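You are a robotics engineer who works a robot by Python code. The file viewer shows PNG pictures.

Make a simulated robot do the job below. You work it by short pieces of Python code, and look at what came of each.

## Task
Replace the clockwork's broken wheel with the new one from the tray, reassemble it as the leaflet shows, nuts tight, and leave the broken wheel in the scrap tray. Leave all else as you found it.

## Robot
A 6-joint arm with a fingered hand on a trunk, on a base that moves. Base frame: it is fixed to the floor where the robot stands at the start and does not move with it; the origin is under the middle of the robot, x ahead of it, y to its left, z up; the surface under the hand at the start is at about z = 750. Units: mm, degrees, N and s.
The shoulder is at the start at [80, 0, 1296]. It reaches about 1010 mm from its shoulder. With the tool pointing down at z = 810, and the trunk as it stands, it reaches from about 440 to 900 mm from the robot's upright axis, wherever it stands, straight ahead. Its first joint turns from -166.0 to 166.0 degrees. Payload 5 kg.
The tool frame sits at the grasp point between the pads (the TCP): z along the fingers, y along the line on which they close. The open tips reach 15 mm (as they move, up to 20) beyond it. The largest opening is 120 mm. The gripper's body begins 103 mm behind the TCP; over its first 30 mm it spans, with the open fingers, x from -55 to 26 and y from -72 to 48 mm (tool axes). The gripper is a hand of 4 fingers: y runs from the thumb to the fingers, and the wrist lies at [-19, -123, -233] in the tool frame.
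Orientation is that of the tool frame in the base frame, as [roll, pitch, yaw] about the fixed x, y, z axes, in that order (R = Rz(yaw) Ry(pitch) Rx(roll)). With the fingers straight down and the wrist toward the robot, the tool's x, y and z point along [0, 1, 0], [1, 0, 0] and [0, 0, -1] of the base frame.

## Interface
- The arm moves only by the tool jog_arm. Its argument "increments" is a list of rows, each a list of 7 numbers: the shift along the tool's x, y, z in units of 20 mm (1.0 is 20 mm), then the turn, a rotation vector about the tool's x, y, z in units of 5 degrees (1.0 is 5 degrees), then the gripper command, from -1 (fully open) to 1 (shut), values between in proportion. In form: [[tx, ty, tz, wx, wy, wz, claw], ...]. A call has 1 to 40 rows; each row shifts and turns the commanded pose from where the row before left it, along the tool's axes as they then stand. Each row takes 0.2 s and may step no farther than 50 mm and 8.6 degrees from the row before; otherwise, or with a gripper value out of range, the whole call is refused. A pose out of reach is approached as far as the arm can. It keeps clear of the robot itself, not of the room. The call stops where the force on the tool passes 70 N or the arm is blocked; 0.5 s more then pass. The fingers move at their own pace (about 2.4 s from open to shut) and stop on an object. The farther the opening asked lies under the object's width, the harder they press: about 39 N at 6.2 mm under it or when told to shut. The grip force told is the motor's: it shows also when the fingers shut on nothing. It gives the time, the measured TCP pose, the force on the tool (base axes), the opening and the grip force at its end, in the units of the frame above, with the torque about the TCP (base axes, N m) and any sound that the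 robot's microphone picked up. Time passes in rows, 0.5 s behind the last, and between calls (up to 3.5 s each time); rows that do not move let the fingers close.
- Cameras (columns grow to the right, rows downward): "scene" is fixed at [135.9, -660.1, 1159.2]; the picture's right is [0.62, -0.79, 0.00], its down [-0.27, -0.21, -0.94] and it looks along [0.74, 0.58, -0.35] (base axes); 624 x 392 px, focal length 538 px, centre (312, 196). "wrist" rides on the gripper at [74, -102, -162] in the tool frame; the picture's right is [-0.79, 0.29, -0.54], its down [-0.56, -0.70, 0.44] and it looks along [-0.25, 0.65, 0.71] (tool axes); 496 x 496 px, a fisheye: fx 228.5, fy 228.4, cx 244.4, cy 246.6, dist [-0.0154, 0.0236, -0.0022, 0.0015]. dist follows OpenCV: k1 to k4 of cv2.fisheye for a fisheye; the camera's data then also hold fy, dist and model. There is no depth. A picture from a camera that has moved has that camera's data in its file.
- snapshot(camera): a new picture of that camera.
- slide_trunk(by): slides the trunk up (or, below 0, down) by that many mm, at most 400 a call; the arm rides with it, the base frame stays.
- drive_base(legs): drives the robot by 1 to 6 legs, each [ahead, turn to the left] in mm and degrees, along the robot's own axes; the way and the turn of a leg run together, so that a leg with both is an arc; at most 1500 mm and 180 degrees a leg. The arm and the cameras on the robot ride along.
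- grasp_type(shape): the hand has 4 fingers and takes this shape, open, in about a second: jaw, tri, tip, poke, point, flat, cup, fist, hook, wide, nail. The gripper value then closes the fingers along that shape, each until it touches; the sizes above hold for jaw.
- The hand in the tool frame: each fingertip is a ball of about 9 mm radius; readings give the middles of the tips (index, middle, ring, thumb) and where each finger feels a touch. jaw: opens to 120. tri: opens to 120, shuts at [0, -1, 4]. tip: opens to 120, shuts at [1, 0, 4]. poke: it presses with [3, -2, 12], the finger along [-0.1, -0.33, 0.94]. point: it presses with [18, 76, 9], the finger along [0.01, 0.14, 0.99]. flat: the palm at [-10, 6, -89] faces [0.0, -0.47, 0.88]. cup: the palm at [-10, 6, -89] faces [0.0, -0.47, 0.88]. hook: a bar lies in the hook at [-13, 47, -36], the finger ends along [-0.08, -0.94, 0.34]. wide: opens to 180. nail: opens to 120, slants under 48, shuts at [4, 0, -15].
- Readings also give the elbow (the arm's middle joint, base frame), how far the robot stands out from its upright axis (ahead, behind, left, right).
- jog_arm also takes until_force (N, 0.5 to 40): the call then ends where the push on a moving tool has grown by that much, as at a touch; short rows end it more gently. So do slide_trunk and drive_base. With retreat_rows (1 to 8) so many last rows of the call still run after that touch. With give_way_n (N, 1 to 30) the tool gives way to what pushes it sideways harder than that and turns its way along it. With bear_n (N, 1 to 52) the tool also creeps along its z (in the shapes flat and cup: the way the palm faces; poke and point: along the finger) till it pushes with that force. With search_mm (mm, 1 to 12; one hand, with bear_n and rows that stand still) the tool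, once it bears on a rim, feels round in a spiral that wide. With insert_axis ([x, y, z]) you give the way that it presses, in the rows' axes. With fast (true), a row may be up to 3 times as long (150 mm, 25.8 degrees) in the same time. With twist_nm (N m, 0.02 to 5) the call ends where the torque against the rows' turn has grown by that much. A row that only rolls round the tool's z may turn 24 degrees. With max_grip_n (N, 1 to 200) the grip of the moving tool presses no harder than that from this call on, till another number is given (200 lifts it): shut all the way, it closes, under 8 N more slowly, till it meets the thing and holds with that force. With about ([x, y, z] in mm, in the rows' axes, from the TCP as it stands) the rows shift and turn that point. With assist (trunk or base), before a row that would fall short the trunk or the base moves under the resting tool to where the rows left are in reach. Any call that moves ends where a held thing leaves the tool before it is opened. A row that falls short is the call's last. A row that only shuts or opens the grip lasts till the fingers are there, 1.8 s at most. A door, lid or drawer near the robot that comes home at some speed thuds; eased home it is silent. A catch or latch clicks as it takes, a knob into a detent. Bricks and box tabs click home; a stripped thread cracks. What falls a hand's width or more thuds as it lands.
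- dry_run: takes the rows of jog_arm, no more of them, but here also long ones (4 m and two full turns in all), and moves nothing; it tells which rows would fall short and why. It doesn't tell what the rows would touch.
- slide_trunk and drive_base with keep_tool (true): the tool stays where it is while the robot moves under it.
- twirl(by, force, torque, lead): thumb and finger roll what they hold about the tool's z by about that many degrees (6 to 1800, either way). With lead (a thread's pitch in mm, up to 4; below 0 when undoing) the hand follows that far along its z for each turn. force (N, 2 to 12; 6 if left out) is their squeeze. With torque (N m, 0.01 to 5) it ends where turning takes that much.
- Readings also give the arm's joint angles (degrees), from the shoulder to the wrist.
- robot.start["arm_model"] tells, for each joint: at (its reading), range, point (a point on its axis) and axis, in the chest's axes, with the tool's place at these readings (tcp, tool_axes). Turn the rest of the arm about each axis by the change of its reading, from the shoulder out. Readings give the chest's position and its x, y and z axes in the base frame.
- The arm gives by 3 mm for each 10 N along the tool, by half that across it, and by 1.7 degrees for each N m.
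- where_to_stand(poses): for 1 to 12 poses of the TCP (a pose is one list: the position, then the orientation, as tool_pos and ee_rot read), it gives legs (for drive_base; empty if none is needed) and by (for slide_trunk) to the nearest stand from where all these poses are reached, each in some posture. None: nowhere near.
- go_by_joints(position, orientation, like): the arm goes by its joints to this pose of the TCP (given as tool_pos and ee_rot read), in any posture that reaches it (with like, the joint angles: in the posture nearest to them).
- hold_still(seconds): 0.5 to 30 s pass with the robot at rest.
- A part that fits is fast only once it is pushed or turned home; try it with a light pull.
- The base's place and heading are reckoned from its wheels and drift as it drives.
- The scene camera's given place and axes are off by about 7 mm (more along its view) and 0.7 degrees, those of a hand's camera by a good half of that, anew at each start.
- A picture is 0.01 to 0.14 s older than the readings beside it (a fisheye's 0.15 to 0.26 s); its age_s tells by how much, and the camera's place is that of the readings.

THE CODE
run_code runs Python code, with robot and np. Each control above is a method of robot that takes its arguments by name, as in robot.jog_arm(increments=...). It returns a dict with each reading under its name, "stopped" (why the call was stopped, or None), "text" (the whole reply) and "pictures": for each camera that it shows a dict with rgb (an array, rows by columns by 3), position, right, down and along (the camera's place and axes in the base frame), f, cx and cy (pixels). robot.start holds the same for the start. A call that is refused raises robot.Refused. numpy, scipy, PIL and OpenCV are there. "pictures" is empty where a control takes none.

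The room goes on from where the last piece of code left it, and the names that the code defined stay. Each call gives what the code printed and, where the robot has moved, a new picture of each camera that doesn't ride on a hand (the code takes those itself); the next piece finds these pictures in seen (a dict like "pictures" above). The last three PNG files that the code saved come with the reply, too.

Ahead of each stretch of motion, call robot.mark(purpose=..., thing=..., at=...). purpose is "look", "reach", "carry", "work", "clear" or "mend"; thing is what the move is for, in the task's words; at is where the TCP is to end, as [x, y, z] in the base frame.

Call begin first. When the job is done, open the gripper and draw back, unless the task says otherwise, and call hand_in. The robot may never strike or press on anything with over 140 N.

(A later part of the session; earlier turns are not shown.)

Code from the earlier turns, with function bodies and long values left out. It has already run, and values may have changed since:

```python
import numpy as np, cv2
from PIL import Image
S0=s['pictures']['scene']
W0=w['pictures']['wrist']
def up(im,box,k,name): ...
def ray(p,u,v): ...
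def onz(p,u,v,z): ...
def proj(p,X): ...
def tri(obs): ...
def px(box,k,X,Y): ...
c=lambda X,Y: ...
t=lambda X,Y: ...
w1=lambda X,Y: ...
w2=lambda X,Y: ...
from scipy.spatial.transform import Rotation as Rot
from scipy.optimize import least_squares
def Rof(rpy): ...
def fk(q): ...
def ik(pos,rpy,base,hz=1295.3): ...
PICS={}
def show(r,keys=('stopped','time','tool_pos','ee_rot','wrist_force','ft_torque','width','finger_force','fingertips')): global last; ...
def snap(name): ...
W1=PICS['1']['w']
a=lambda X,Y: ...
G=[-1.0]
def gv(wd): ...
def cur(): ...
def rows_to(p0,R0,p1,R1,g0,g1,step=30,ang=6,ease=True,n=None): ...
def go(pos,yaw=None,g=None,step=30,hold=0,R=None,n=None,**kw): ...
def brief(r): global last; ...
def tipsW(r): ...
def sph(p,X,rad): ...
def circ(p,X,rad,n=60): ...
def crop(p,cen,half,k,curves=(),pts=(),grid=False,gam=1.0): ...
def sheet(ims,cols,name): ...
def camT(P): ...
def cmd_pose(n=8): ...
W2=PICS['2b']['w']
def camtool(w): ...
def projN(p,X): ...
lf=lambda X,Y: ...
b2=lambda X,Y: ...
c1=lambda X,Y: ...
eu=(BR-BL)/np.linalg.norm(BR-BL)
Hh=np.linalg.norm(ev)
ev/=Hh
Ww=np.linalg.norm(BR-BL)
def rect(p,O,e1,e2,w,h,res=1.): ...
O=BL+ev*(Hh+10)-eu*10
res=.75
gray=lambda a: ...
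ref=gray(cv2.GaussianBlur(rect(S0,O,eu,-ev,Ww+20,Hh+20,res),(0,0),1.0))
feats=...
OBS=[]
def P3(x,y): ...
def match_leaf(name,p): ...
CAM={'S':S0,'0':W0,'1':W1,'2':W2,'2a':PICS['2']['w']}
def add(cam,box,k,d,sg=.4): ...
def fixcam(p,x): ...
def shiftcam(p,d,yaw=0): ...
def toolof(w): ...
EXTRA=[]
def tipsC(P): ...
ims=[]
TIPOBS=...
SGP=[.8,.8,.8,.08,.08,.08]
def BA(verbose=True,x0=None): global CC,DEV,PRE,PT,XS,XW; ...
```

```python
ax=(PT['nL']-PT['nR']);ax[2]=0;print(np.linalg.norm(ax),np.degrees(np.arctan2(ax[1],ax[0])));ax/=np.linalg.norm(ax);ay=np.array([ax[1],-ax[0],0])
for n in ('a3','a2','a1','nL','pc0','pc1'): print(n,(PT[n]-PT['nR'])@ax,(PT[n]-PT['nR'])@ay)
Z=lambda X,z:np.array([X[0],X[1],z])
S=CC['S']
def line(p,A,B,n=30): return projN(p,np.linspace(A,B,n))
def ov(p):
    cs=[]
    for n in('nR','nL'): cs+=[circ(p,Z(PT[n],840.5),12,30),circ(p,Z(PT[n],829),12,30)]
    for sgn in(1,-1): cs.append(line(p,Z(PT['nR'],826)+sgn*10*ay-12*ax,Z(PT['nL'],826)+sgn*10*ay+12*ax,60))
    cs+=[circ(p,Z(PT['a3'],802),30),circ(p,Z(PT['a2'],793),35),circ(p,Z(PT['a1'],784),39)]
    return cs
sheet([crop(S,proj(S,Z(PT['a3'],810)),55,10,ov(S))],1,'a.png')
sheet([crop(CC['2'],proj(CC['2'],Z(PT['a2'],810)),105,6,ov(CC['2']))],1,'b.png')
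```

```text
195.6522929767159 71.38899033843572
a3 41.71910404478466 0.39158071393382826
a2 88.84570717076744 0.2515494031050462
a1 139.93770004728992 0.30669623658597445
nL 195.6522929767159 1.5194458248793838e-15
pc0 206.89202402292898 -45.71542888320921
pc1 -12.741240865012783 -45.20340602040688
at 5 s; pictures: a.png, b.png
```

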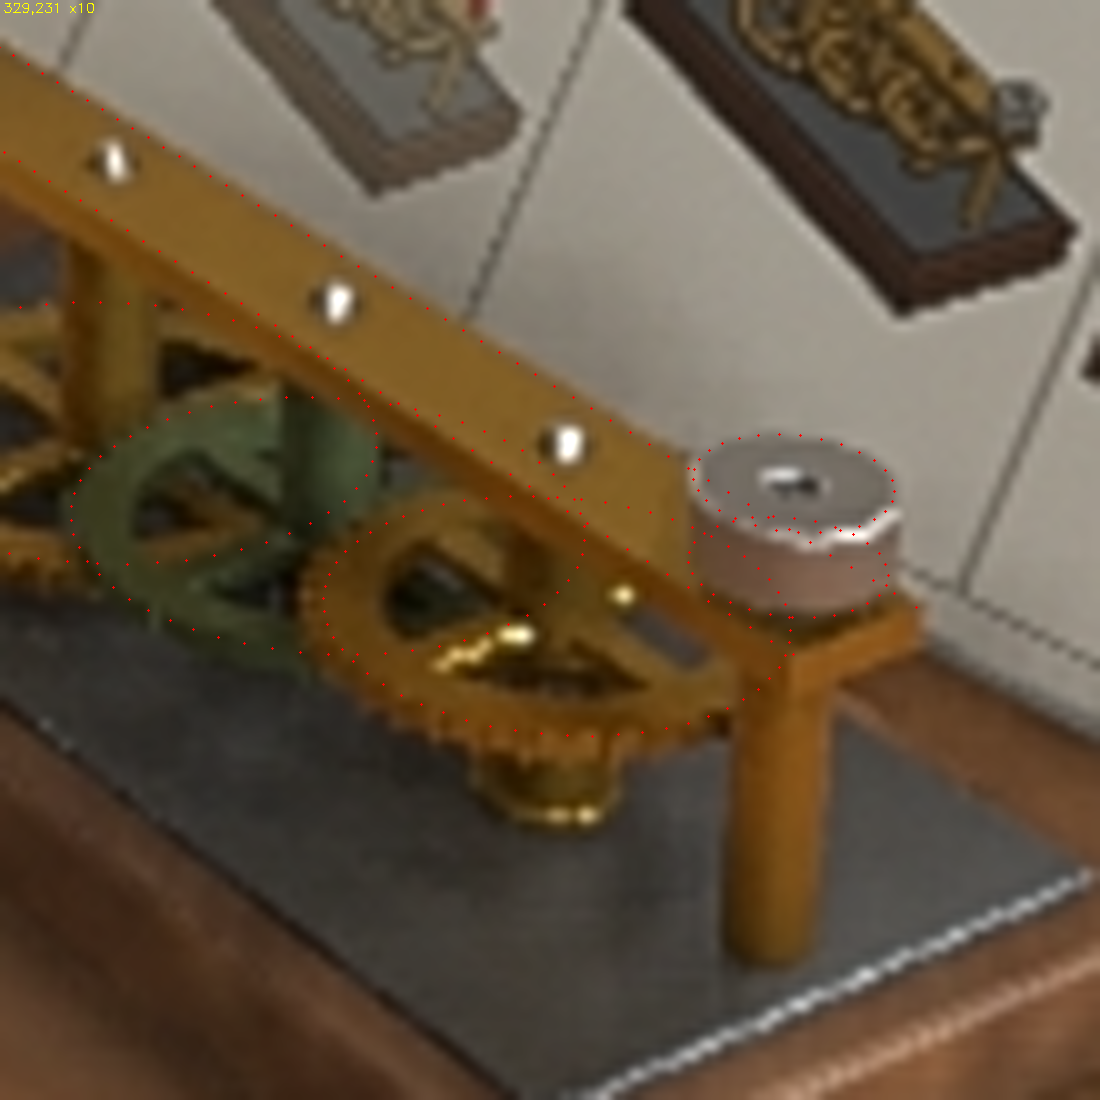

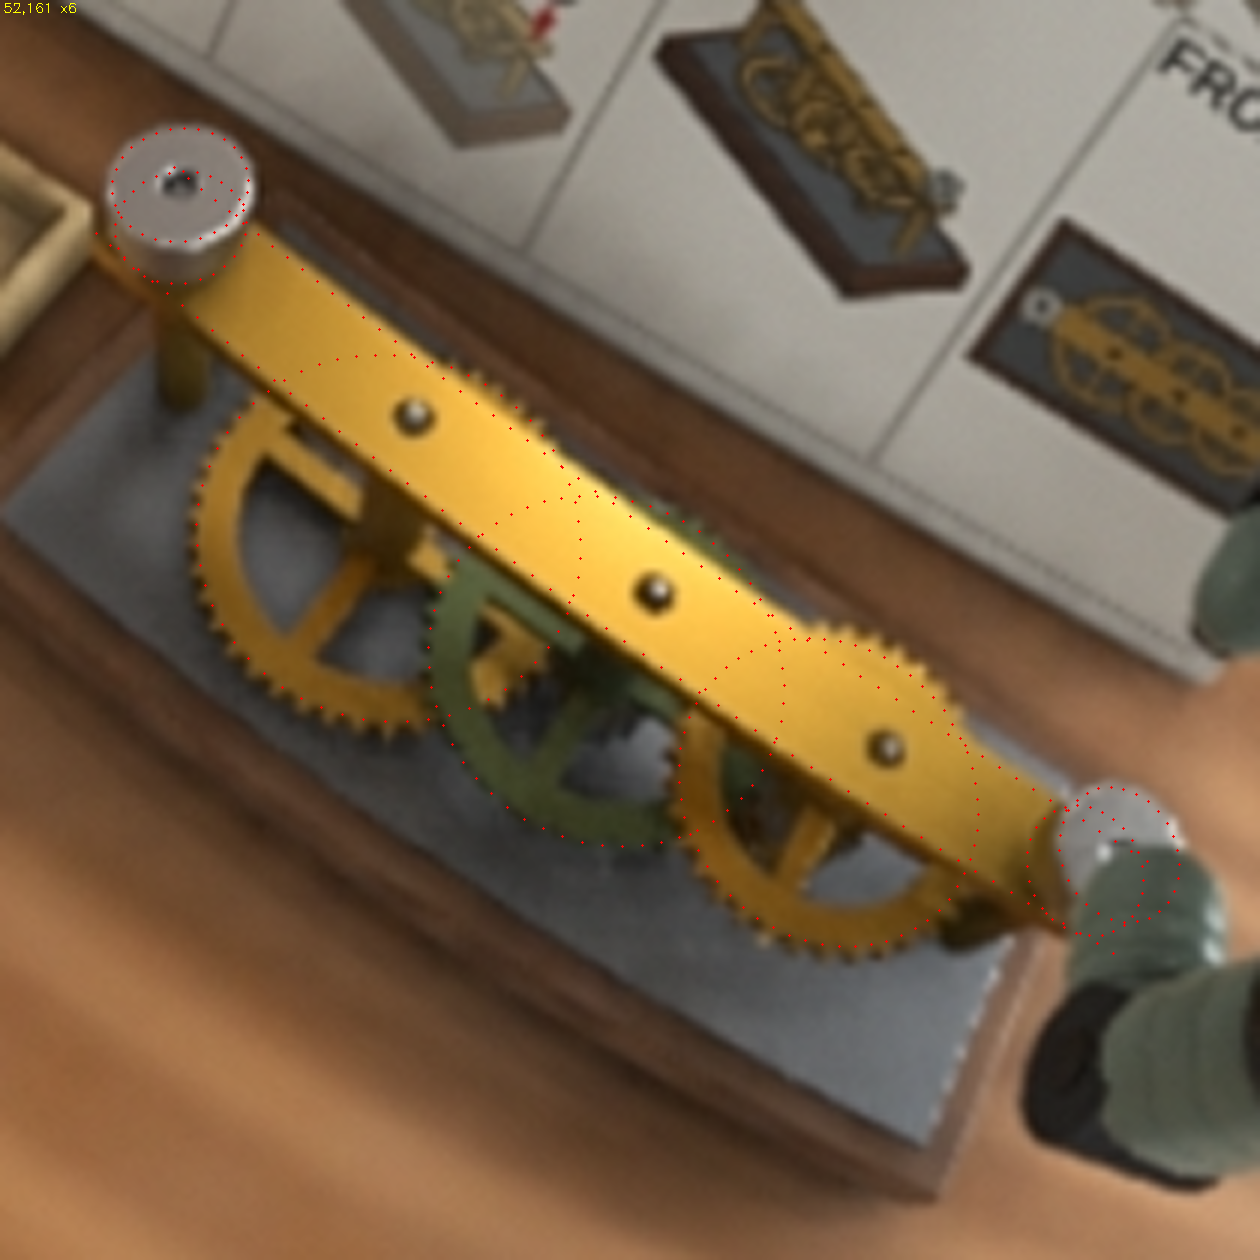

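```python
def cur():
    p,R,e=cmd_pose();return p,R
YAW=71.4
nR=np.array([662.6,-401.8,840.5]);nL=np.array([724.9,-216.2,840.5])
tgt=Z(nR,819.5)-2.3*ax
robot.mark(purpose='reach',thing='right nut',at=[float(v) for v in tgt])
def path(wps,g=None,step=30,**kw):
    # wps: list of (pos,yaw or None[,step]); one flowing call
    p0,R0=cur();rows=[];g1=G[0] if g is None else g
    for wp in wps:
        p1=np.array(wp[0],float);R1=R0 if wp[1] is None else (Rof([180,0,wp[1]]) if np.isscalar(wp[1]) else wp[1])
        if len(wp)>3: g1=wp[3]
        rows+=rows_to(p0,R0,p1,R1,g1,g1,step=wp[2] if len(wp)>2 else step,ease=False);p0,R0=p1,R1
    G[0]=g1
    r=robot.jog_arm(increments=rows,**kw);brief(r);return r
path([(Z(tgt,842),YAW,10),(tgt,YAW,8)],until_force=5)
w,s=snap('3');print(toolof(w)[0],cur()[0])
def view(name,X,curves=lambda p:[],hw=45,hs=36,out='a.png'):
    P=PICS[name];cw=fixcam(P['w'],XW);cs=fixcam(P['s'],XS)
    kw=630//(2*hw);ks=630//(2*hs)
    A=crop(cw,proj(cw,X),hw,kw,curves(cw),gam=.8);B=crop(cs,proj(cs,X),hs,ks,curves(cs),gam=.8)
    h=max(A.shape[0],B.shape[0]);pad=lambda a:np.pad(a,((0,h-a.shape[0]),(0,0),(0,0)))
    Image.fromarray(np.hstack([pad(A),pad(B)])).save(out)
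T=tipsC(PICS['3']);print(T[[0,3]],T[[0,3]].mean(0))
view('3',nR,lambda p:[circ(p,nR,12.5,30),sph(p,T[0],9),sph(p,T[3],9)])
```

```text
time: 7.5 | tool_pos: [661.6, -404.4, 819.1] | ee_rot: [179.9, 0.1, 71.5] | wrist_force: [0.1, 0.7, 0.2] | ft_torque: [0.01, -0.05, 0.0] | width: 40.5 | finger_force: 0.0 | fingertips: [[2.4, 29.3, -14.8], [-12.3, -3.6, -55.6], [-32.6, -8.4, -65.7], [1.9, -31.0, -16.2]] | joints allow a turn about the tool's z of: [100.0, -80.0]
[ 661.08 -403.63  820.13] [ 662.16 -404.77  819.34]
[[ 689.58 -410.75  834.97]
 [ 632.28 -391.95  836.3 ]] [ 660.93 -401.35  835.64]
at 8 s; pictures: scene, a.png
```

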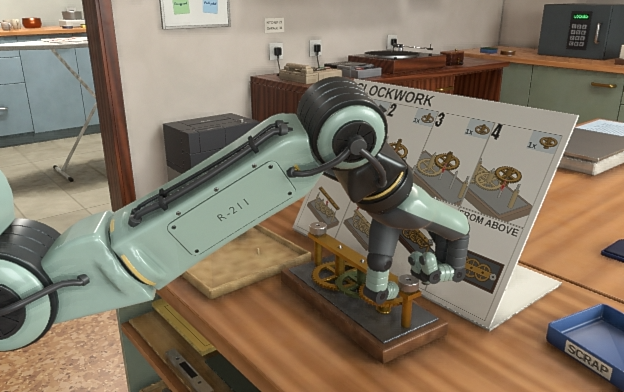

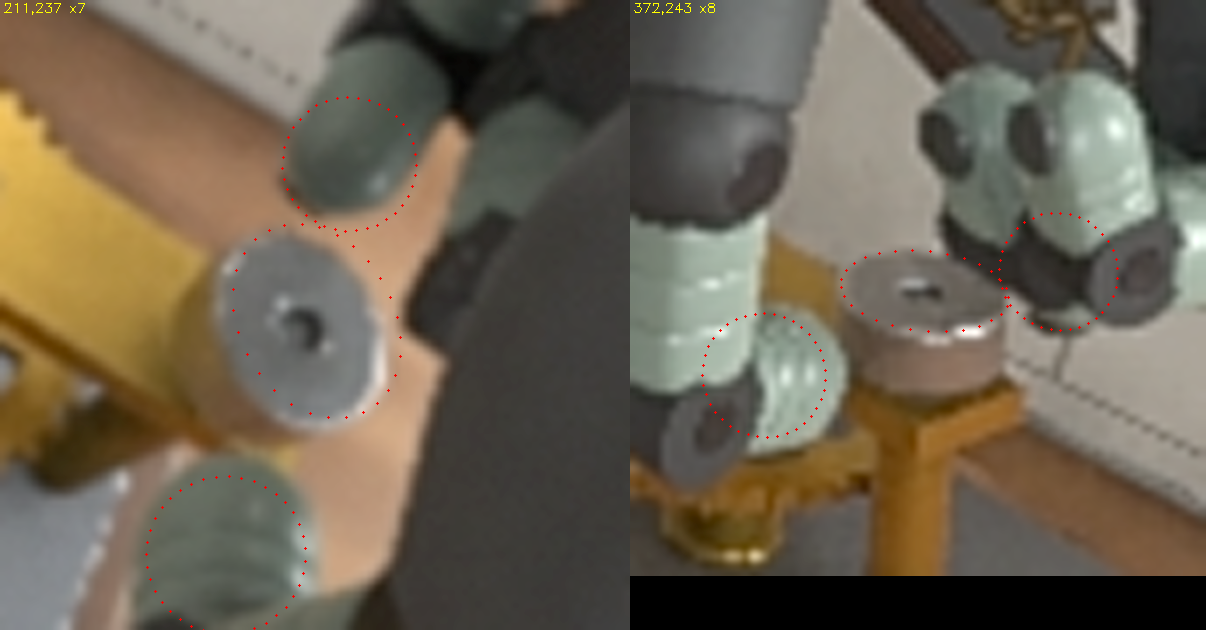

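```python
robot.mark(purpose='work',thing='right nut: unscrew',at=[662,-404,821])
brief(robot.twirl(by=-360,force=8,lead=-1.5))
w,s=snap('4');print(toolof(w)[0],cur()[0])
T=tipsC(PICS['4']);print(T[[0,3]],T[[0,3]].mean(0))
view('4',nR,lambda p:[circ(p,nR,12.5,30),sph(p,T[0],9),sph(p,T[3],9)])
```

```text
time: 80.3 | tool_pos: [653.0, -397.7, 821.6] | ee_rot: [178.6, 1.0, 149.5] | wrist_force: [-0.4, -0.5, 0.6] | mean force: [-0.77, 0.5, 0.32] | ft_torque: [0.0, -0.04, 0.0] | width: 28.5 | finger_force: 0.1 | fingertips: [[4.0, 23.7, -15.3], [-11.8, -3.8, -55.6], [-33.0, -8.5, -66.3], [3.1, -24.0, -16.7]] | fingers rolled: -343.0 | strokes: 8
[ 653.04 -395.79  821.07] [ 652.95 -397.88  821.29]
[[ 661.15 -373.52  836.88]
 [ 637.74 -415.12  837.11]] [ 649.44 -394.32  837.  ]
at 80 s; pictures: scene, a.png
```

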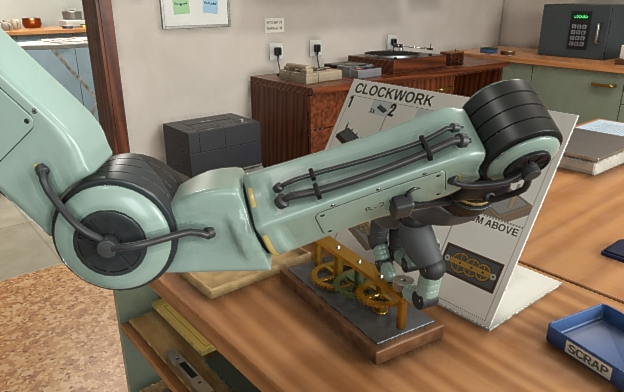

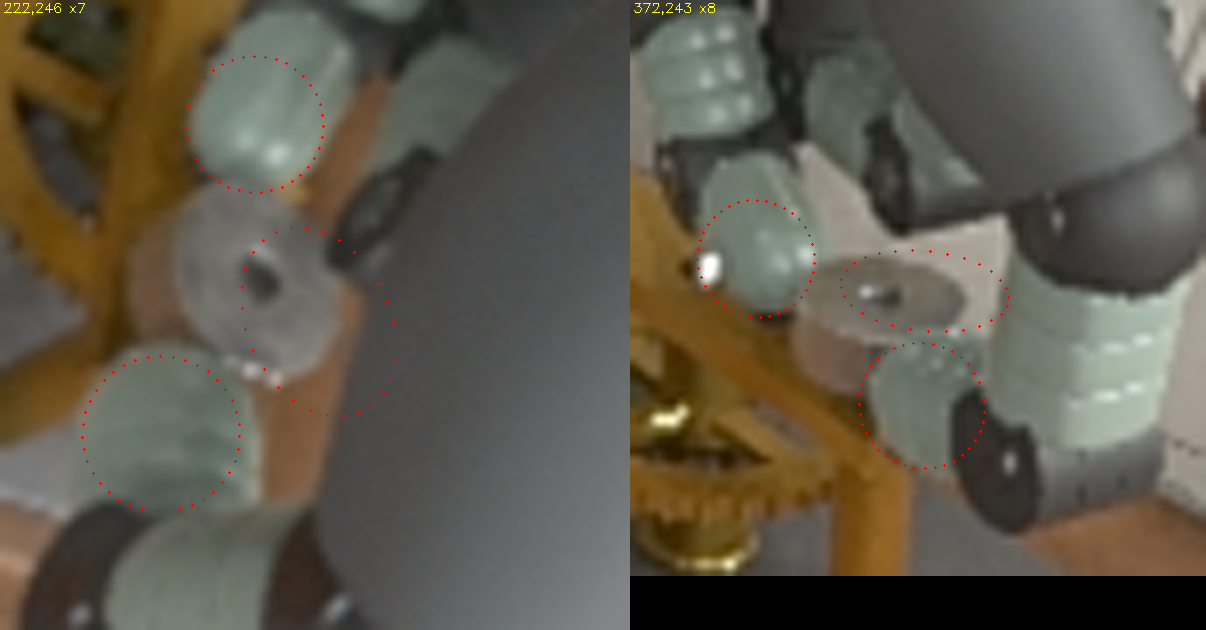

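```python
print(last['text'])
P=PICS['4']
A=S0['rgb'];B=P['s']['rgb']
up(np.vstack([A[225:375,270:570],B[225:375,270:570]]),(0,0,300,300),4,'a.png')
up(P['w']['rgb'],(0,0,496,496),2.4,'b.png')
```

```text
time: 80.3
tool_pos: [653.0, -397.7, 821.6]
ee_rot: [178.6, 1.0, 149.5]
wrist_force: [-0.4, -0.5, 0.6]
mean force: [-0.77, 0.5, 0.32]
ft_torque: [0.0, -0.04, 0.0]
width: 28.5
finger_force: 0.1
shape: nail
fingertips: [[4.0, 23.7, -15.3], [-11.8, -3.8, -55.6], [-33.0, -8.5, -66.3], [3.1, -24.0, -16.7]]
joint angles: [20.4, 33.5, 0.0, 75.5, 41.1, -115.1, -92.5]
elbow: [381.0, -264.1, 977.1]
trunk travel left (down, up): [-575.0, 265.0]
robot x, y, heading: [141.8, -34.9, -28.3]
stands out: [680.0, 296.0, 338.0, 338.0]
chest position: [140.9, -35.1, 1296.3]
chest axes: [[0.8806, -0.4738, -0.0001], [0.4738, 0.8806, 0.0001], [0.0, -0.0001, 1.0]]
fingers rolled: -343.0
strokes: 8
at 80 s; pictures: a.png, b.png
```

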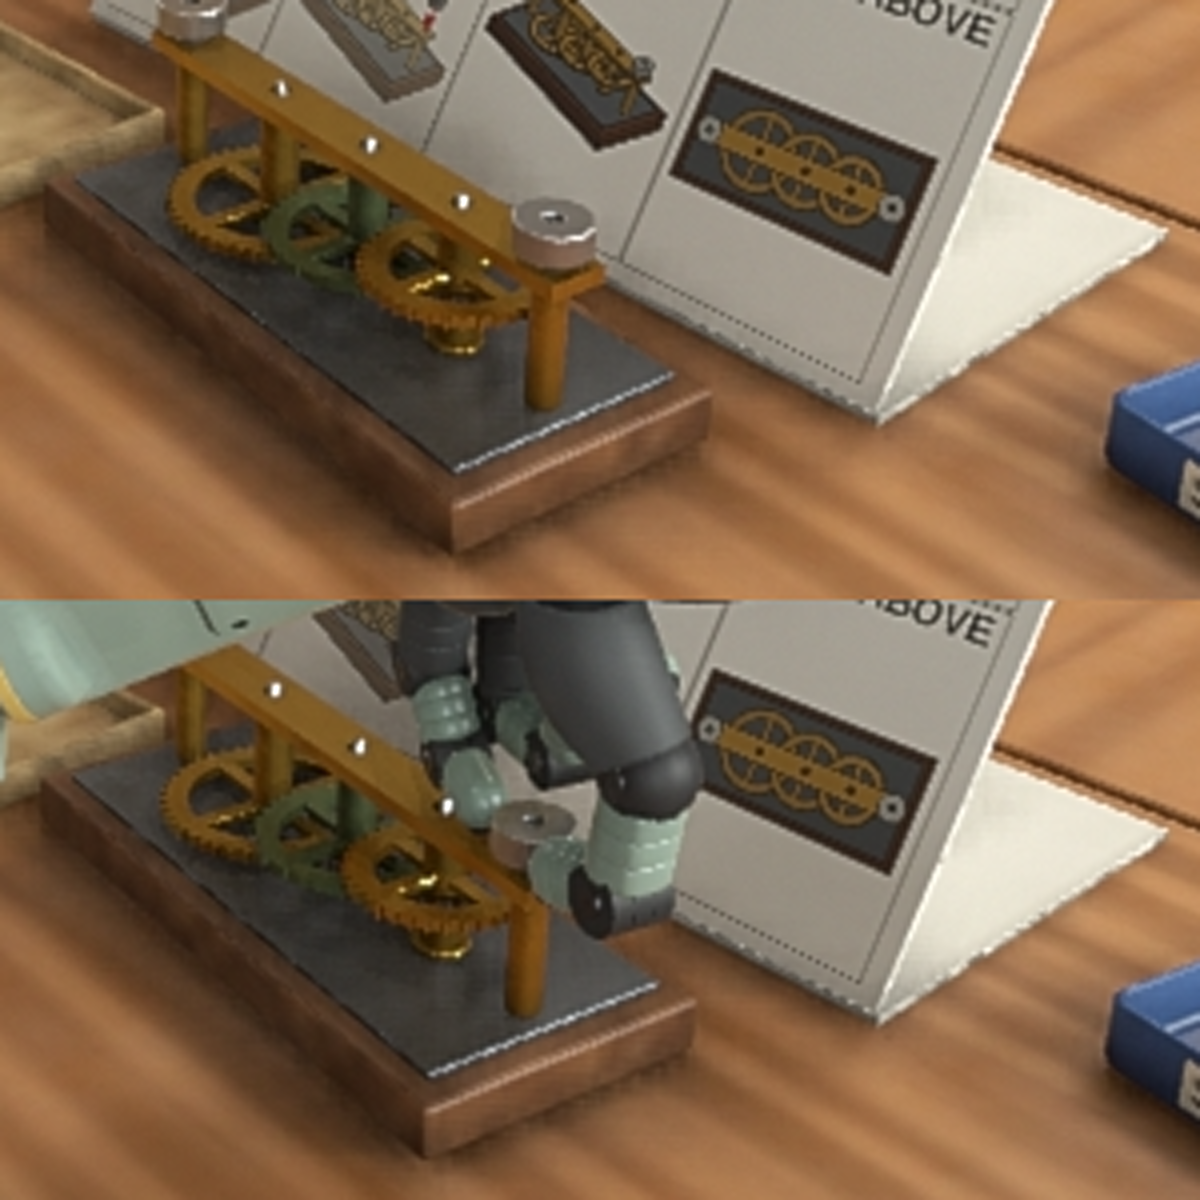

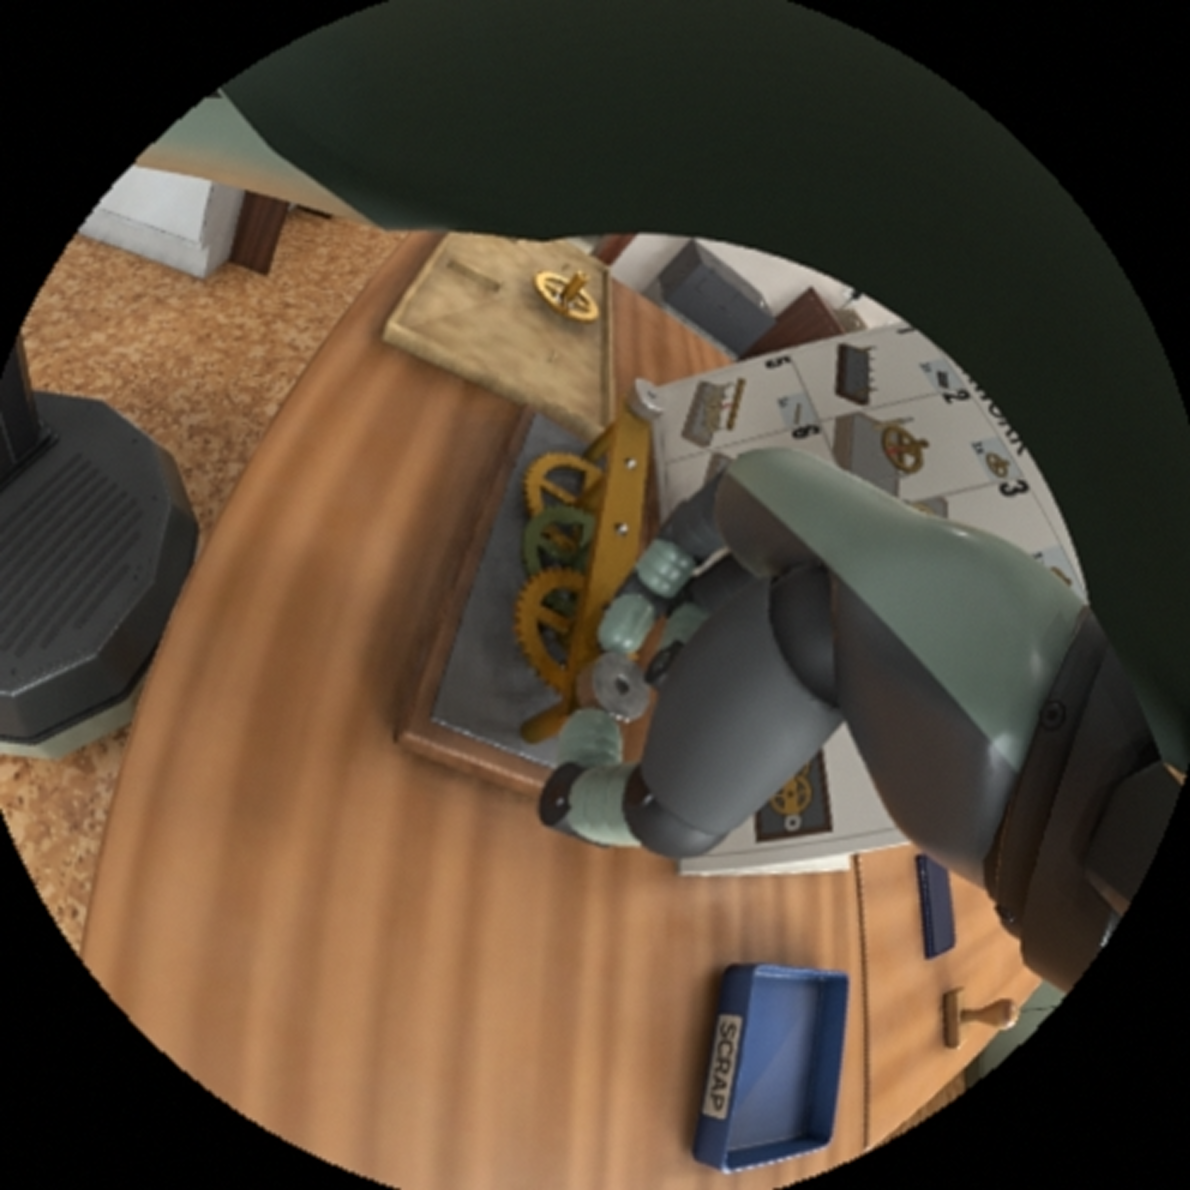

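```python
CAM['3']=PICS['3']['w'];CAM['4']=PICS['4']['w']
def match_leaf2(name,thr=.88):
    p=fixcam(CAM[name],XW)
    Ls=np.array([PT[f'L{i}'] for i in range(len(feats)) if f'L{i}' in PT]);c0=Ls.mean(0);nrm=np.linalg.svd(Ls-c0)[2][2]
    # plane points seen by the corrected scene camera
    U,V=np.meshgrid(np.arange(ref.shape[1]),np.arange(ref.shape[0]));X=O+U[...,None]*res*eu-V[...,None]*res*ev
    Sx=fixcam(S0,XS);D=X-S0['position'];D=D@np.c_[S0['right'],S0['down'],S0['along']]@np.c_[Sx['right'],Sx['down'],Sx['along']].T
    Xp=Sx['position']+D*(((c0-Sx['position'])@nrm)/(D@nrm))[...,None]
    q=projN(p,Xp).astype(np.float32);im=gray(cv2.remap(p['rgb'],q[...,0],q[...,1],cv2.INTER_CUBIC));out=[]
    for i,(x,y) in enumerate(feats):
        if f'L{i}' not in PT: continue
        h=18;T=ref[y-h:y+h+1,x-h:x+h+1];x0=max(0,x-h-7);y0=max(0,y-h-7);A=im[y0:y+h+8,x0:x+h+8]
        m=cv2.matchTemplate(A,T,cv2.TM_CCOEFF_NORMED);_,mx,_,(a,b)=cv2.minMaxLoc(m)
        if mx<thr or a in(0,m.shape[1]-1) or b in (0,m.shape[0]-1): continue
        sp=lambda l,c_,r:.5*(l-r)/(l-2*c_+r)
        Xx=x0+a+h+sp(*m[b,a-1:a+2]);Yy=y0+b+h+sp(*m[b-1:b+2,a])
        uv=cv2.getRectSubPix(np.ascontiguousarray(q[...,0]),(1,1),(float(Xx),float(Yy)))[0,0],cv2.getRectSubPix(np.ascontiguousarray(q[...,1]),(1,1),(float(Xx),float(Yy)))[0,0]
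        out.append((name,f'L{i}',float(uv[0]),float(uv[1]),.25))
    return out
for n_ in('3','4'):
    o_=match_leaf2(n_,.85);print(n_,len(o_));OBS+=o_
W4=CAM['4'];S4=PICS['4']['s']
up(W4['rgb'],(150,95,310,325),5,'a.png')
up(S4['rgb'],(275,230,455,370),7,'b.png')
up(CAM['3']['rgb'],(40,130,290,360),5,'c.png')
```

```text
3 20
4 9
at 80 s; pictures: a.png, b.png, c.png
```

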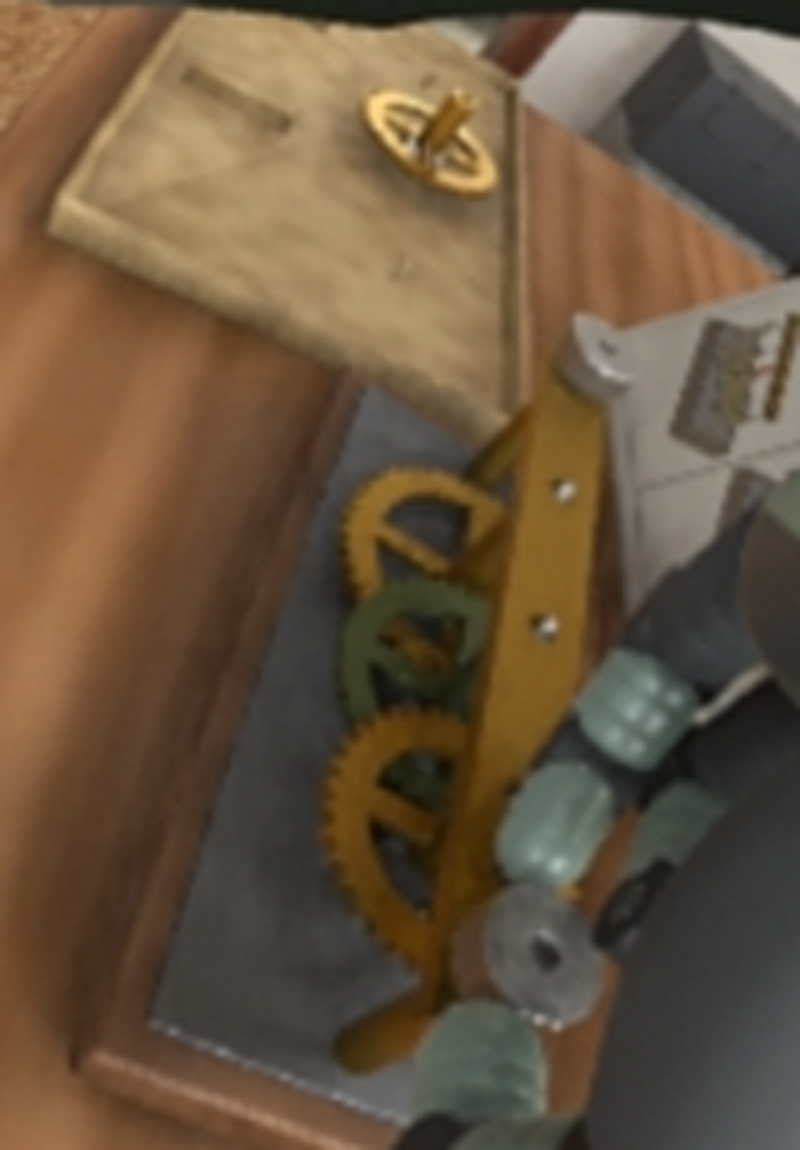

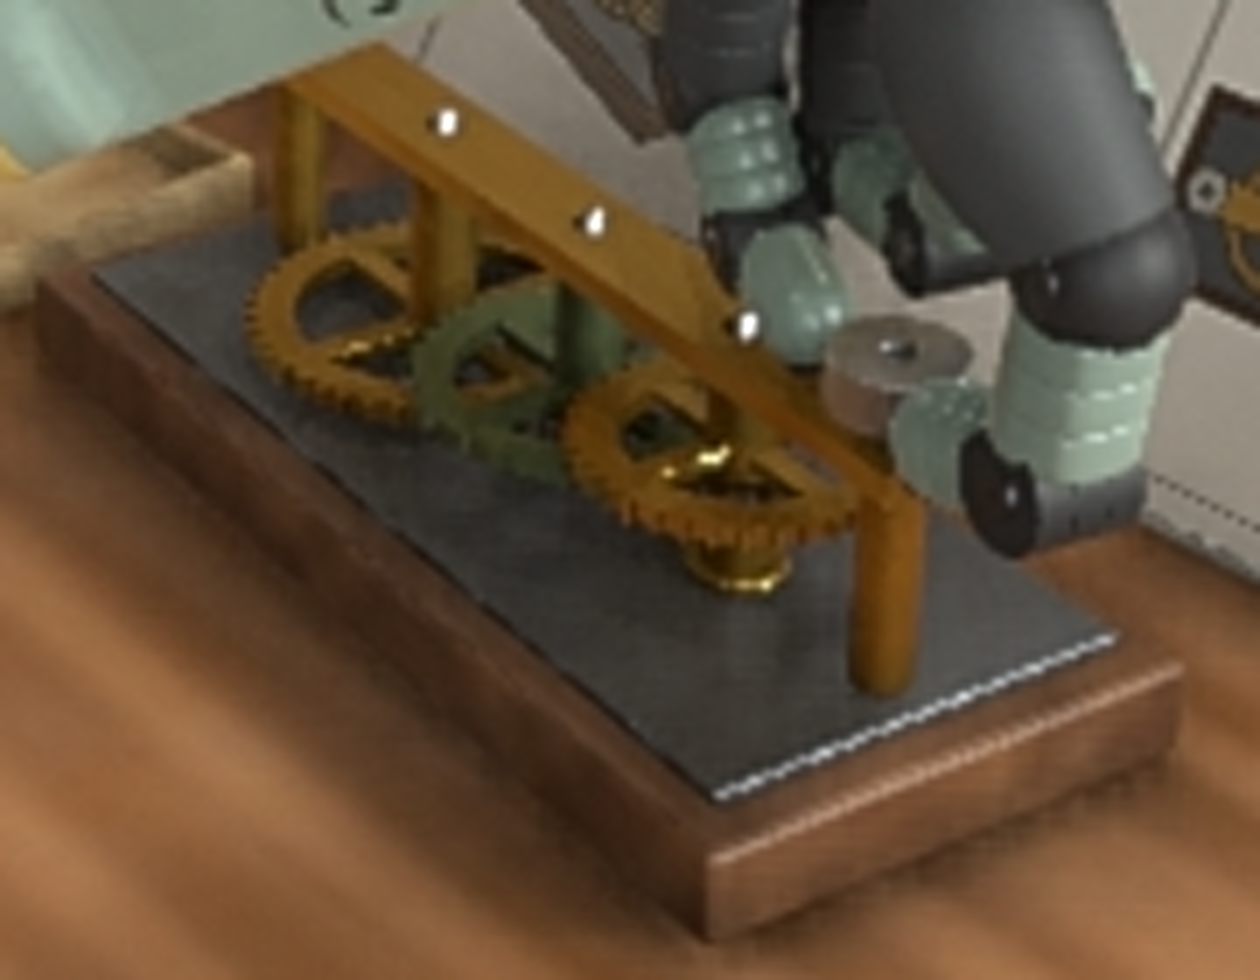

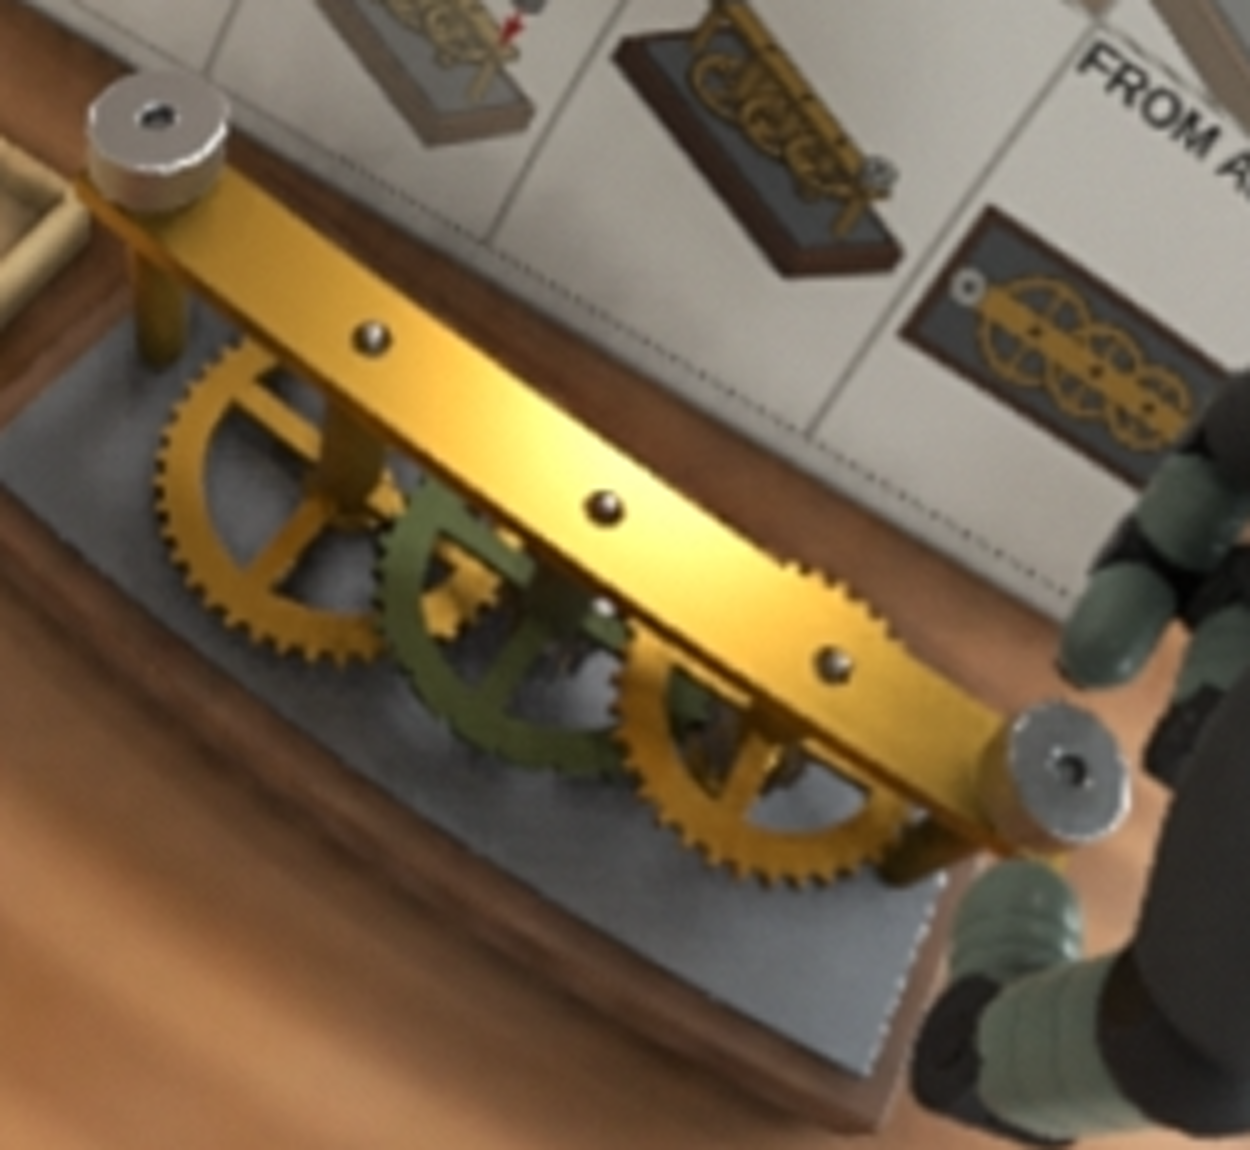

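```python
add('3',(40,130),5,dict(nL=(157,119),a1=(372,338),a2=(605,507),a3=(833,664),nR=(1069,770),pc1=(868,1076)))
add('4',(150,95),5,dict(nR4=(544,954),a24=(545,626),a14=(564,489),pc14=(150,1023),pc04=(364,383)))
add('4',(150,95),5,dict(tc4=(58,203),new=(461,97),rib2=(186,66),pegN=(408,258)),.7)
add('S',(275,230),7,dict(nR4=(899,350),a24=(593,220),a14=(446,122),pc14=(716,799),pc04=(92,272)))
EXTRA+= [lambda D:np.array([D['a14'][2]-D['a1'][2],D['a24'][2]-D['a2'][2],D['pc14'][2]-D['pc1'][2],D['pc04'][2]-D['pc0'][2]])/.2]
BA()
```

```text
S 1 3 [-0.56  1.11]
S 1 0 [-0.84  2.  ]
S 2 3 [-1.02 -0.54]
S 0n 3 [-0.5  -0.58]
S 0n 0 [-0.7   0.72]
1 1 3 [ 0.47 -3.27]
1 1 0 [-0.81 -0.45]
2 2 3 [ 1.74 -0.56]
2 2 0 [ 0.48 -0.63]
scene [ 4.2  -4.2  -4.48 -0.37  0.15  0.14] wrist [-1.28  0.25 -6.21 -0.26  0.22 -0.3 ] +- [0.55 0.69 1.23 0.15 0.13 0.17] pre [-1.56 -1.31 -0.1 ] cost 42.181103082761 245
a1 [ 706.27 -268.28  826.68] [0.85 0.88 0.92]
a14 [ 703.63 -267.48  826.69] [1.22 1.2  0.94]
a2 [ 689.89 -316.77  826.94] [0.76 0.72 0.98]
a24 [ 685.46 -315.11  826.94] [1.15 1.01 1.  ]
a3 [ 675.04 -361.53  826.68] [0.69 0.67 0.91]
nL [ 723.81 -215.17  839.91] [1.02 1.13 0.9 ]
nR [ 661.31 -401.12  840.02] [0.69 0.72 0.89]
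nR4 [ 653.6  -398.79  841.69] [1.85 1.03 1.72]
new [740.61   6.01 799.77] [2.02 2.4  1.52]
pc0 [ 684.05 -189.89  773.79] [1.06 1.22 1.08]
pc04 [ 684.52 -187.72  773.81] [1.32 1.55 1.1 ]
pc1 [ 614.39 -398.83  773.69] [0.74 0.75 1.06]
pc14 [ 608.3  -393.47  773.65] [0.85 0.76 1.08]
pegF [762.9  104.7  755.34] [2.72 3.02 2.17]
pegN [719.81 -92.31 767.04] [1.49 1.84 1.51]
rib1 [654.27 129.69 763.66] [2.52 2.99 2.09]
rib2 [626.68   3.28 763.15] [1.95 2.31 1.6 ]
tc1 [651.25 197.23 764.4 ] [2.65 3.3  1.46]
tc2 [833.63 157.59 764.48] [2.91 3.37 1.47]
tc3 [ 762.83 -170.95  764.72] [1.63 1.69 1.45]
tc4 [ 579.41 -132.11  764.46] [1.4  1.62 1.35]
0 [-0.06  0.11  0.08  0.04  0.01  0.03] rms 0.22 []
1 [ 0.32 -0.2   1.22 -0.07 -0.05  0.05] rms 0.1 []
2 [-0.89  0.5  -0.73  0.01 -0.01 -0.06] rms 0.07 []
2a [-1.35  0.53 -0.41 -0.02 -0.05  0.01] rms 0.08 []
3 [ 1.02 -0.59 -1.18  0.04  0.04 -0.13] rms 0.1 []
4 [ 0.75  1.    0.39 -0.06  0.1   0.07] rms 0.31 [('rib2', array([ 1.6, -0.4]))]
S None rms 0.15 []
at 80 s; pictures: none, as the robot has not moved
```

```python
def rigid2(A,B):
    A=np.array(A)[:,:2];B=np.array(B)[:,:2];a=A-A.mean(0);b=B-B.mean(0)
    th=np.arctan2((a[:,0]*b[:,1]-a[:,1]*b[:,0]).sum(),(a*b).sum());R=np.array([[np.cos(th),-np.sin(th)],[np.sin(th),np.cos(th)]])
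    return (lambda X:np.r_[R@(np.array(X)[:2]-A.mean(0))+B.mean(0),X[2]]),np.degrees(th)
T4,th=rigid2([PT[n] for n in('a1','a2','pc0','pc1')],[PT[n+'4'] for n in('a1','a2','pc0','pc1')]);print(th,T4(PT['nR']),T4(PT['nL']))
print(onz(CC['4'],*px((150,95),5,544,954),841.7),onz(CC['S'],*px((275,230),7,899,350),841.7))
p,R=cur();print(p,Rot.from_matrix(R).as_euler('xyz',degrees=True))
pt,Rt=toolof(fixcam(CAM['4'],DEV['4']));print(pt,Rot.from_matrix(Rt).as_euler('xyz',degrees=True))
BASE=(140.9,-35.1,-28.3)
for nn in (T4(PT['nR']),T4(PT['nL'])):
    for y in (-30,-15,0,20,70,110,125,135,145):
        q,e=ik([nn[0],nn[1],822],[180,0,y],BASE,1296.3);print(y,q.round(0),round(e,1))
```

```text
-1.9971062423624941 [ 654.4  -398.12  840.02] [ 723.34 -214.47  839.91]
[ 653.6  -398.85  841.7 ] [ 653.46 -398.78  841.7 ]
[ 652.95 -397.88  821.29] [178.7    1.01 149.46]
[ 654.26 -396.88  820.88] [178.54   1.1  149.42]
-30 [  -5.   25.   90.  -41. -114.   79.] 0.0
-15 [  -4.   21.   97.  -38. -107.   66.] 0.0
0 [  -3.   17.  103.  -33. -100.   53.] 0.0
20 [  1.  13. 109. -23. -92.  34.] 0.0
70 [ 15.  13. 109.  14. -87. -20.] 0.0
110 [  21.   22.   95.   35. -100.  -58.] 0.0
125 [  21.   27.   88.   39. -106.  -71.] 0.0
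135 [  21.   30.   83.   40. -110.  -79.] 0.0
145 [  20.   33.   77.   40. -114.  -88.] 0.0
-30 [ -25.   26.   83.  -40. -115.   99.] 50.0
-15 [ -26.   23.   91.  -41. -115.   84.] 15.8
0 [ -26.   20.   98.  -40. -111.   70.] 0.0
20 [ -24.   15.  106.  -34. -102.   53.] 0.0
70 [-12.   9. 114.  -2. -86.   3.] 0.0
110 [ -2.  15. 107.  26. -93. -39.] 0.0
125 [  0.  18. 101.  33. -99. -52.] 0.0
135 [   1.   21.   97.   36. -103.  -61.] 0.0
145 [   1.   24.   92.   39. -107.  -69.] 0.0
at 80 s; pictures: scene
```

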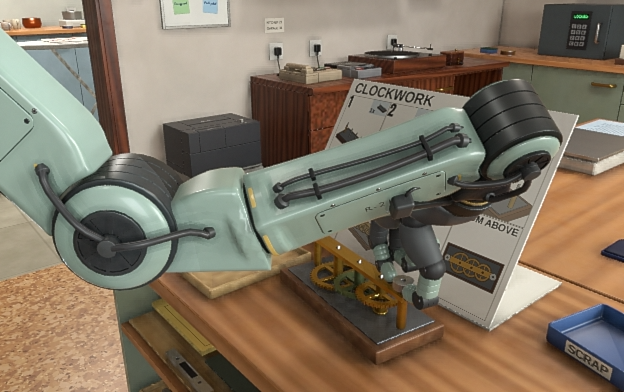

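```python
PC=np.array([3.6,-0.1,-16.0])   # middle of the nail pinch on a nut, tool frame
def poseAt(C,yaw,pc=None):
    R=Rof([180,0,yaw]);return np.array(C,float)-R@(PC if pc is None else pc),R
def rows_abs(seq,start=None):
    p0,R0=start or cur();rows=[]
    for p1,R1,g in seq:
        rv=np.degrees(Rot.from_matrix(R0.T@R1).as_rotvec())
        rows.append([float(v) for v in (*(R0.T@(p1-p0)/20),*(rv/5),g)]);p0,R0=p1,R1
    return rows
def run(seq,start=None,**kw):
    rows=rows_abs(seq,start);G[0]=rows[-1][6]
    r=robot.jog_arm(increments=rows,**kw);brief(r);return r
def arc(C0,C1,y0,y1,g,dmax=8.3,pc=None):
    n=int(np.ceil(abs(y1-y0)/dmax))
    if n>3:
        w=np.r_[.5,np.ones(n-1),.5];w/=w.sum();s=np.cumsum(w)
    else: s=np.arange(1,n+1)/n
    return [(*poseAt(np.array(C0)+(np.array(C1)-C0)*t,y0+(y1-y0)*t,pc),g) for t in s]
CR=np.array([654.0,-398.4,837.3])
GO=gv(35)
p,R=cur()
seq=[(p,R,GO),(*poseAt(CR+[-1.5,1.5,0],146),GO),(*poseAt(CR,140),GO)]+arc(CR,CR,140,10,GO)
robot.mark(purpose='work',thing='right nut: unscrew',at=[float(v) for v in seq[-1][0]])
run(seq)
w,s=snap('5')
def nutview(name,C,top,out='a.png'):
    T=tipsC(PICS[name]);print('cam tool',toolof(PICS[name]['w'])[0],'tips mid',T[[0,3]].mean(0))
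    view(name,Z(C,top),lambda p:[circ(p,Z(C,top),12.5,30),sph(p,T[0],9),sph(p,T[3],9)],out=out)
nutview('5',CR,841.7)
```

```text
time: 84.9 | tool_pos: [650.3, -398.8, 821.1] | ee_rot: [-179.9, -0.3, 9.8] | wrist_force: [0.3, 1.0, 0.6] | ft_torque: [-0.02, -0.01, 0.0] | width: 34.6 | finger_force: 0.1 | fingertips: [[3.7, 25.2, -15.2], [-10.8, -3.8, -55.3], [-33.4, -7.9, -65.1], [3.1, -27.3, -16.9]] | joints allow a turn about the tool's z of: [40.0, -130.0]
cam tool [ 649.25 -397.97  822.88] tips mid [ 652.33 -396.43  838.95]
at 85 s; pictures: scene, a.png
```

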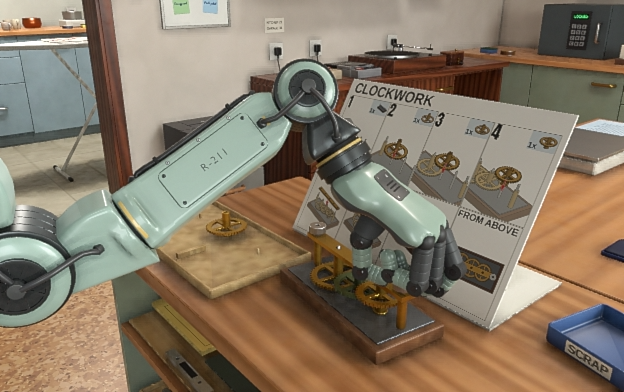

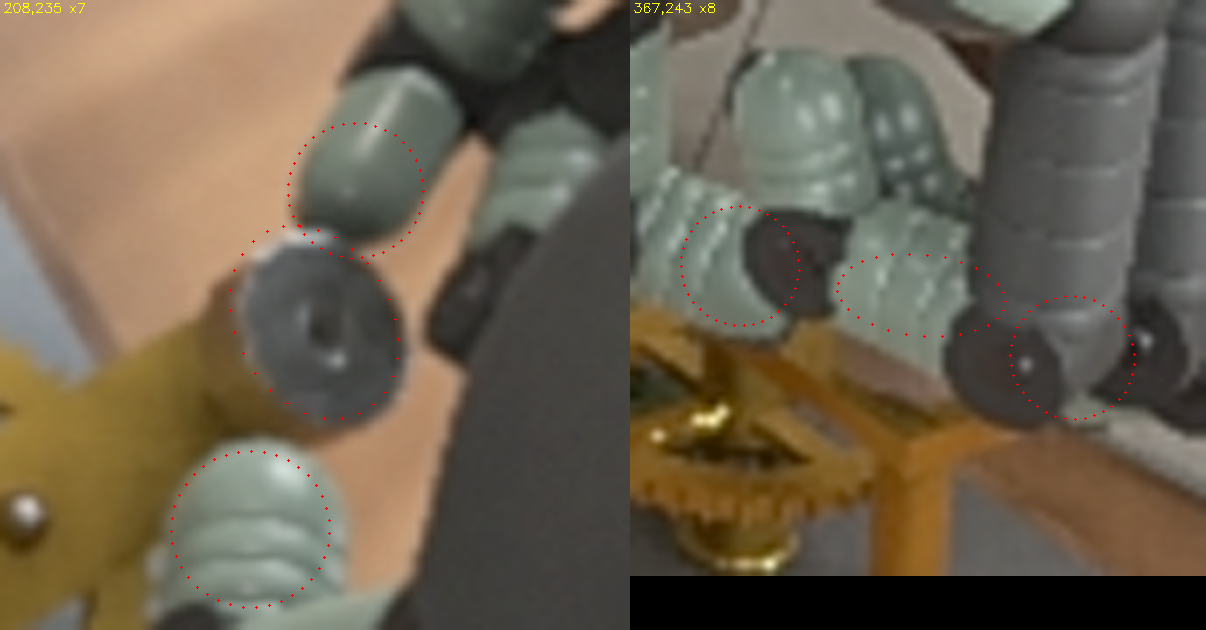

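```python
RC0=Rot.from_euler('xyz',[31.77,32.84,159.89],degrees=True).as_matrix()
def camAt(p,R,w=None):
    q=dict(W0 if w is None else w);Rc=R@RC0;q.update(position=p+R@np.array([74,-102,-162.]),right=Rc[:,0],down=Rc[:,1],along=Rc[:,2]);return fixcam(q,XW)
CT=camAt(np.zeros(3),np.eye(3))
print(onz(CT,*px((208,235),7,323,331),-20.4))
print('pic3',onz(CT,*px((211,237),7,301,330),-20.5),'pic4',onz(CT,*px((222,246),7,257,281),-20.4))
def snap(name):
    w=robot.snapshot(camera='wrist')['pictures']['wrist'];s=robot.snapshot(camera='scene')['pictures']['scene']
    pc,Rc=cur();pw,Rw=toolof(w);pr=np.array(last['tool_pos']);Rr=Rof(last['ee_rot'])
    p=.5*pc+.25*pw+.25*pr;R=Rot.from_matrix([Rw,Rr]).mean().as_matrix()
    PICS[name]=dict(w=w,s=s,r=last,cmd=(pc,Rc),p=p,R=R,cw=camAt(p,R,w),cs=fixcam(s,XS))
    print('cmd',pc,'cam',pw-pc,'read',pr-pc)
    return PICS[name]['cw'],PICS[name]['cs']
def view(name,X,curves=lambda p:[],hw=45,hs=39,out='a.png',Xs=None):
    P=PICS[name];cw=P['cw'];cs=P['cs']
    kw=630//(2*hw);ks=630//(2*hs)
    A=crop(cw,proj(cw,X),hw,kw,curves(cw),gam=.8);B=crop(cs,proj(cs,X if Xs is None else Xs),hs,ks,curves(cs),gam=.8)
    h=max(A.shape[0],B.shape[0]);pad=lambda a:np.pad(a,((0,h-a.shape[0]),(0,0),(0,0)))
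    Image.fromarray(np.hstack([pad(A),pad(B)])).save(out)
def tipsP(name):
    P=PICS[name];return P['p']+np.array(P['r']['fingertips'])@P['R'].T
def nutview(name,C,top,out='a.png'):
    T=tipsP(name);print('tips mid',T[[0,3]].mean(0))
    view(name,Z(C,top),lambda p:[circ(p,Z(C,top),12.5,30)],out=out)
snap('5');nutview('5',CR,841.7)
```

```text
[  4.23  -0.78 -20.4 ]
pic3 [  3.85  -2.55 -20.5 ] pic4 [ -1.06  -1.52 -20.4 ]
cmd [ 650.86 -399.44  821.16] cam [-1.61  1.48  1.72] read [-0.56  0.64 -0.06]
tips mid [ 653.41 -397.36  837.65]
at 85 s; pictures: scene, a.png
```

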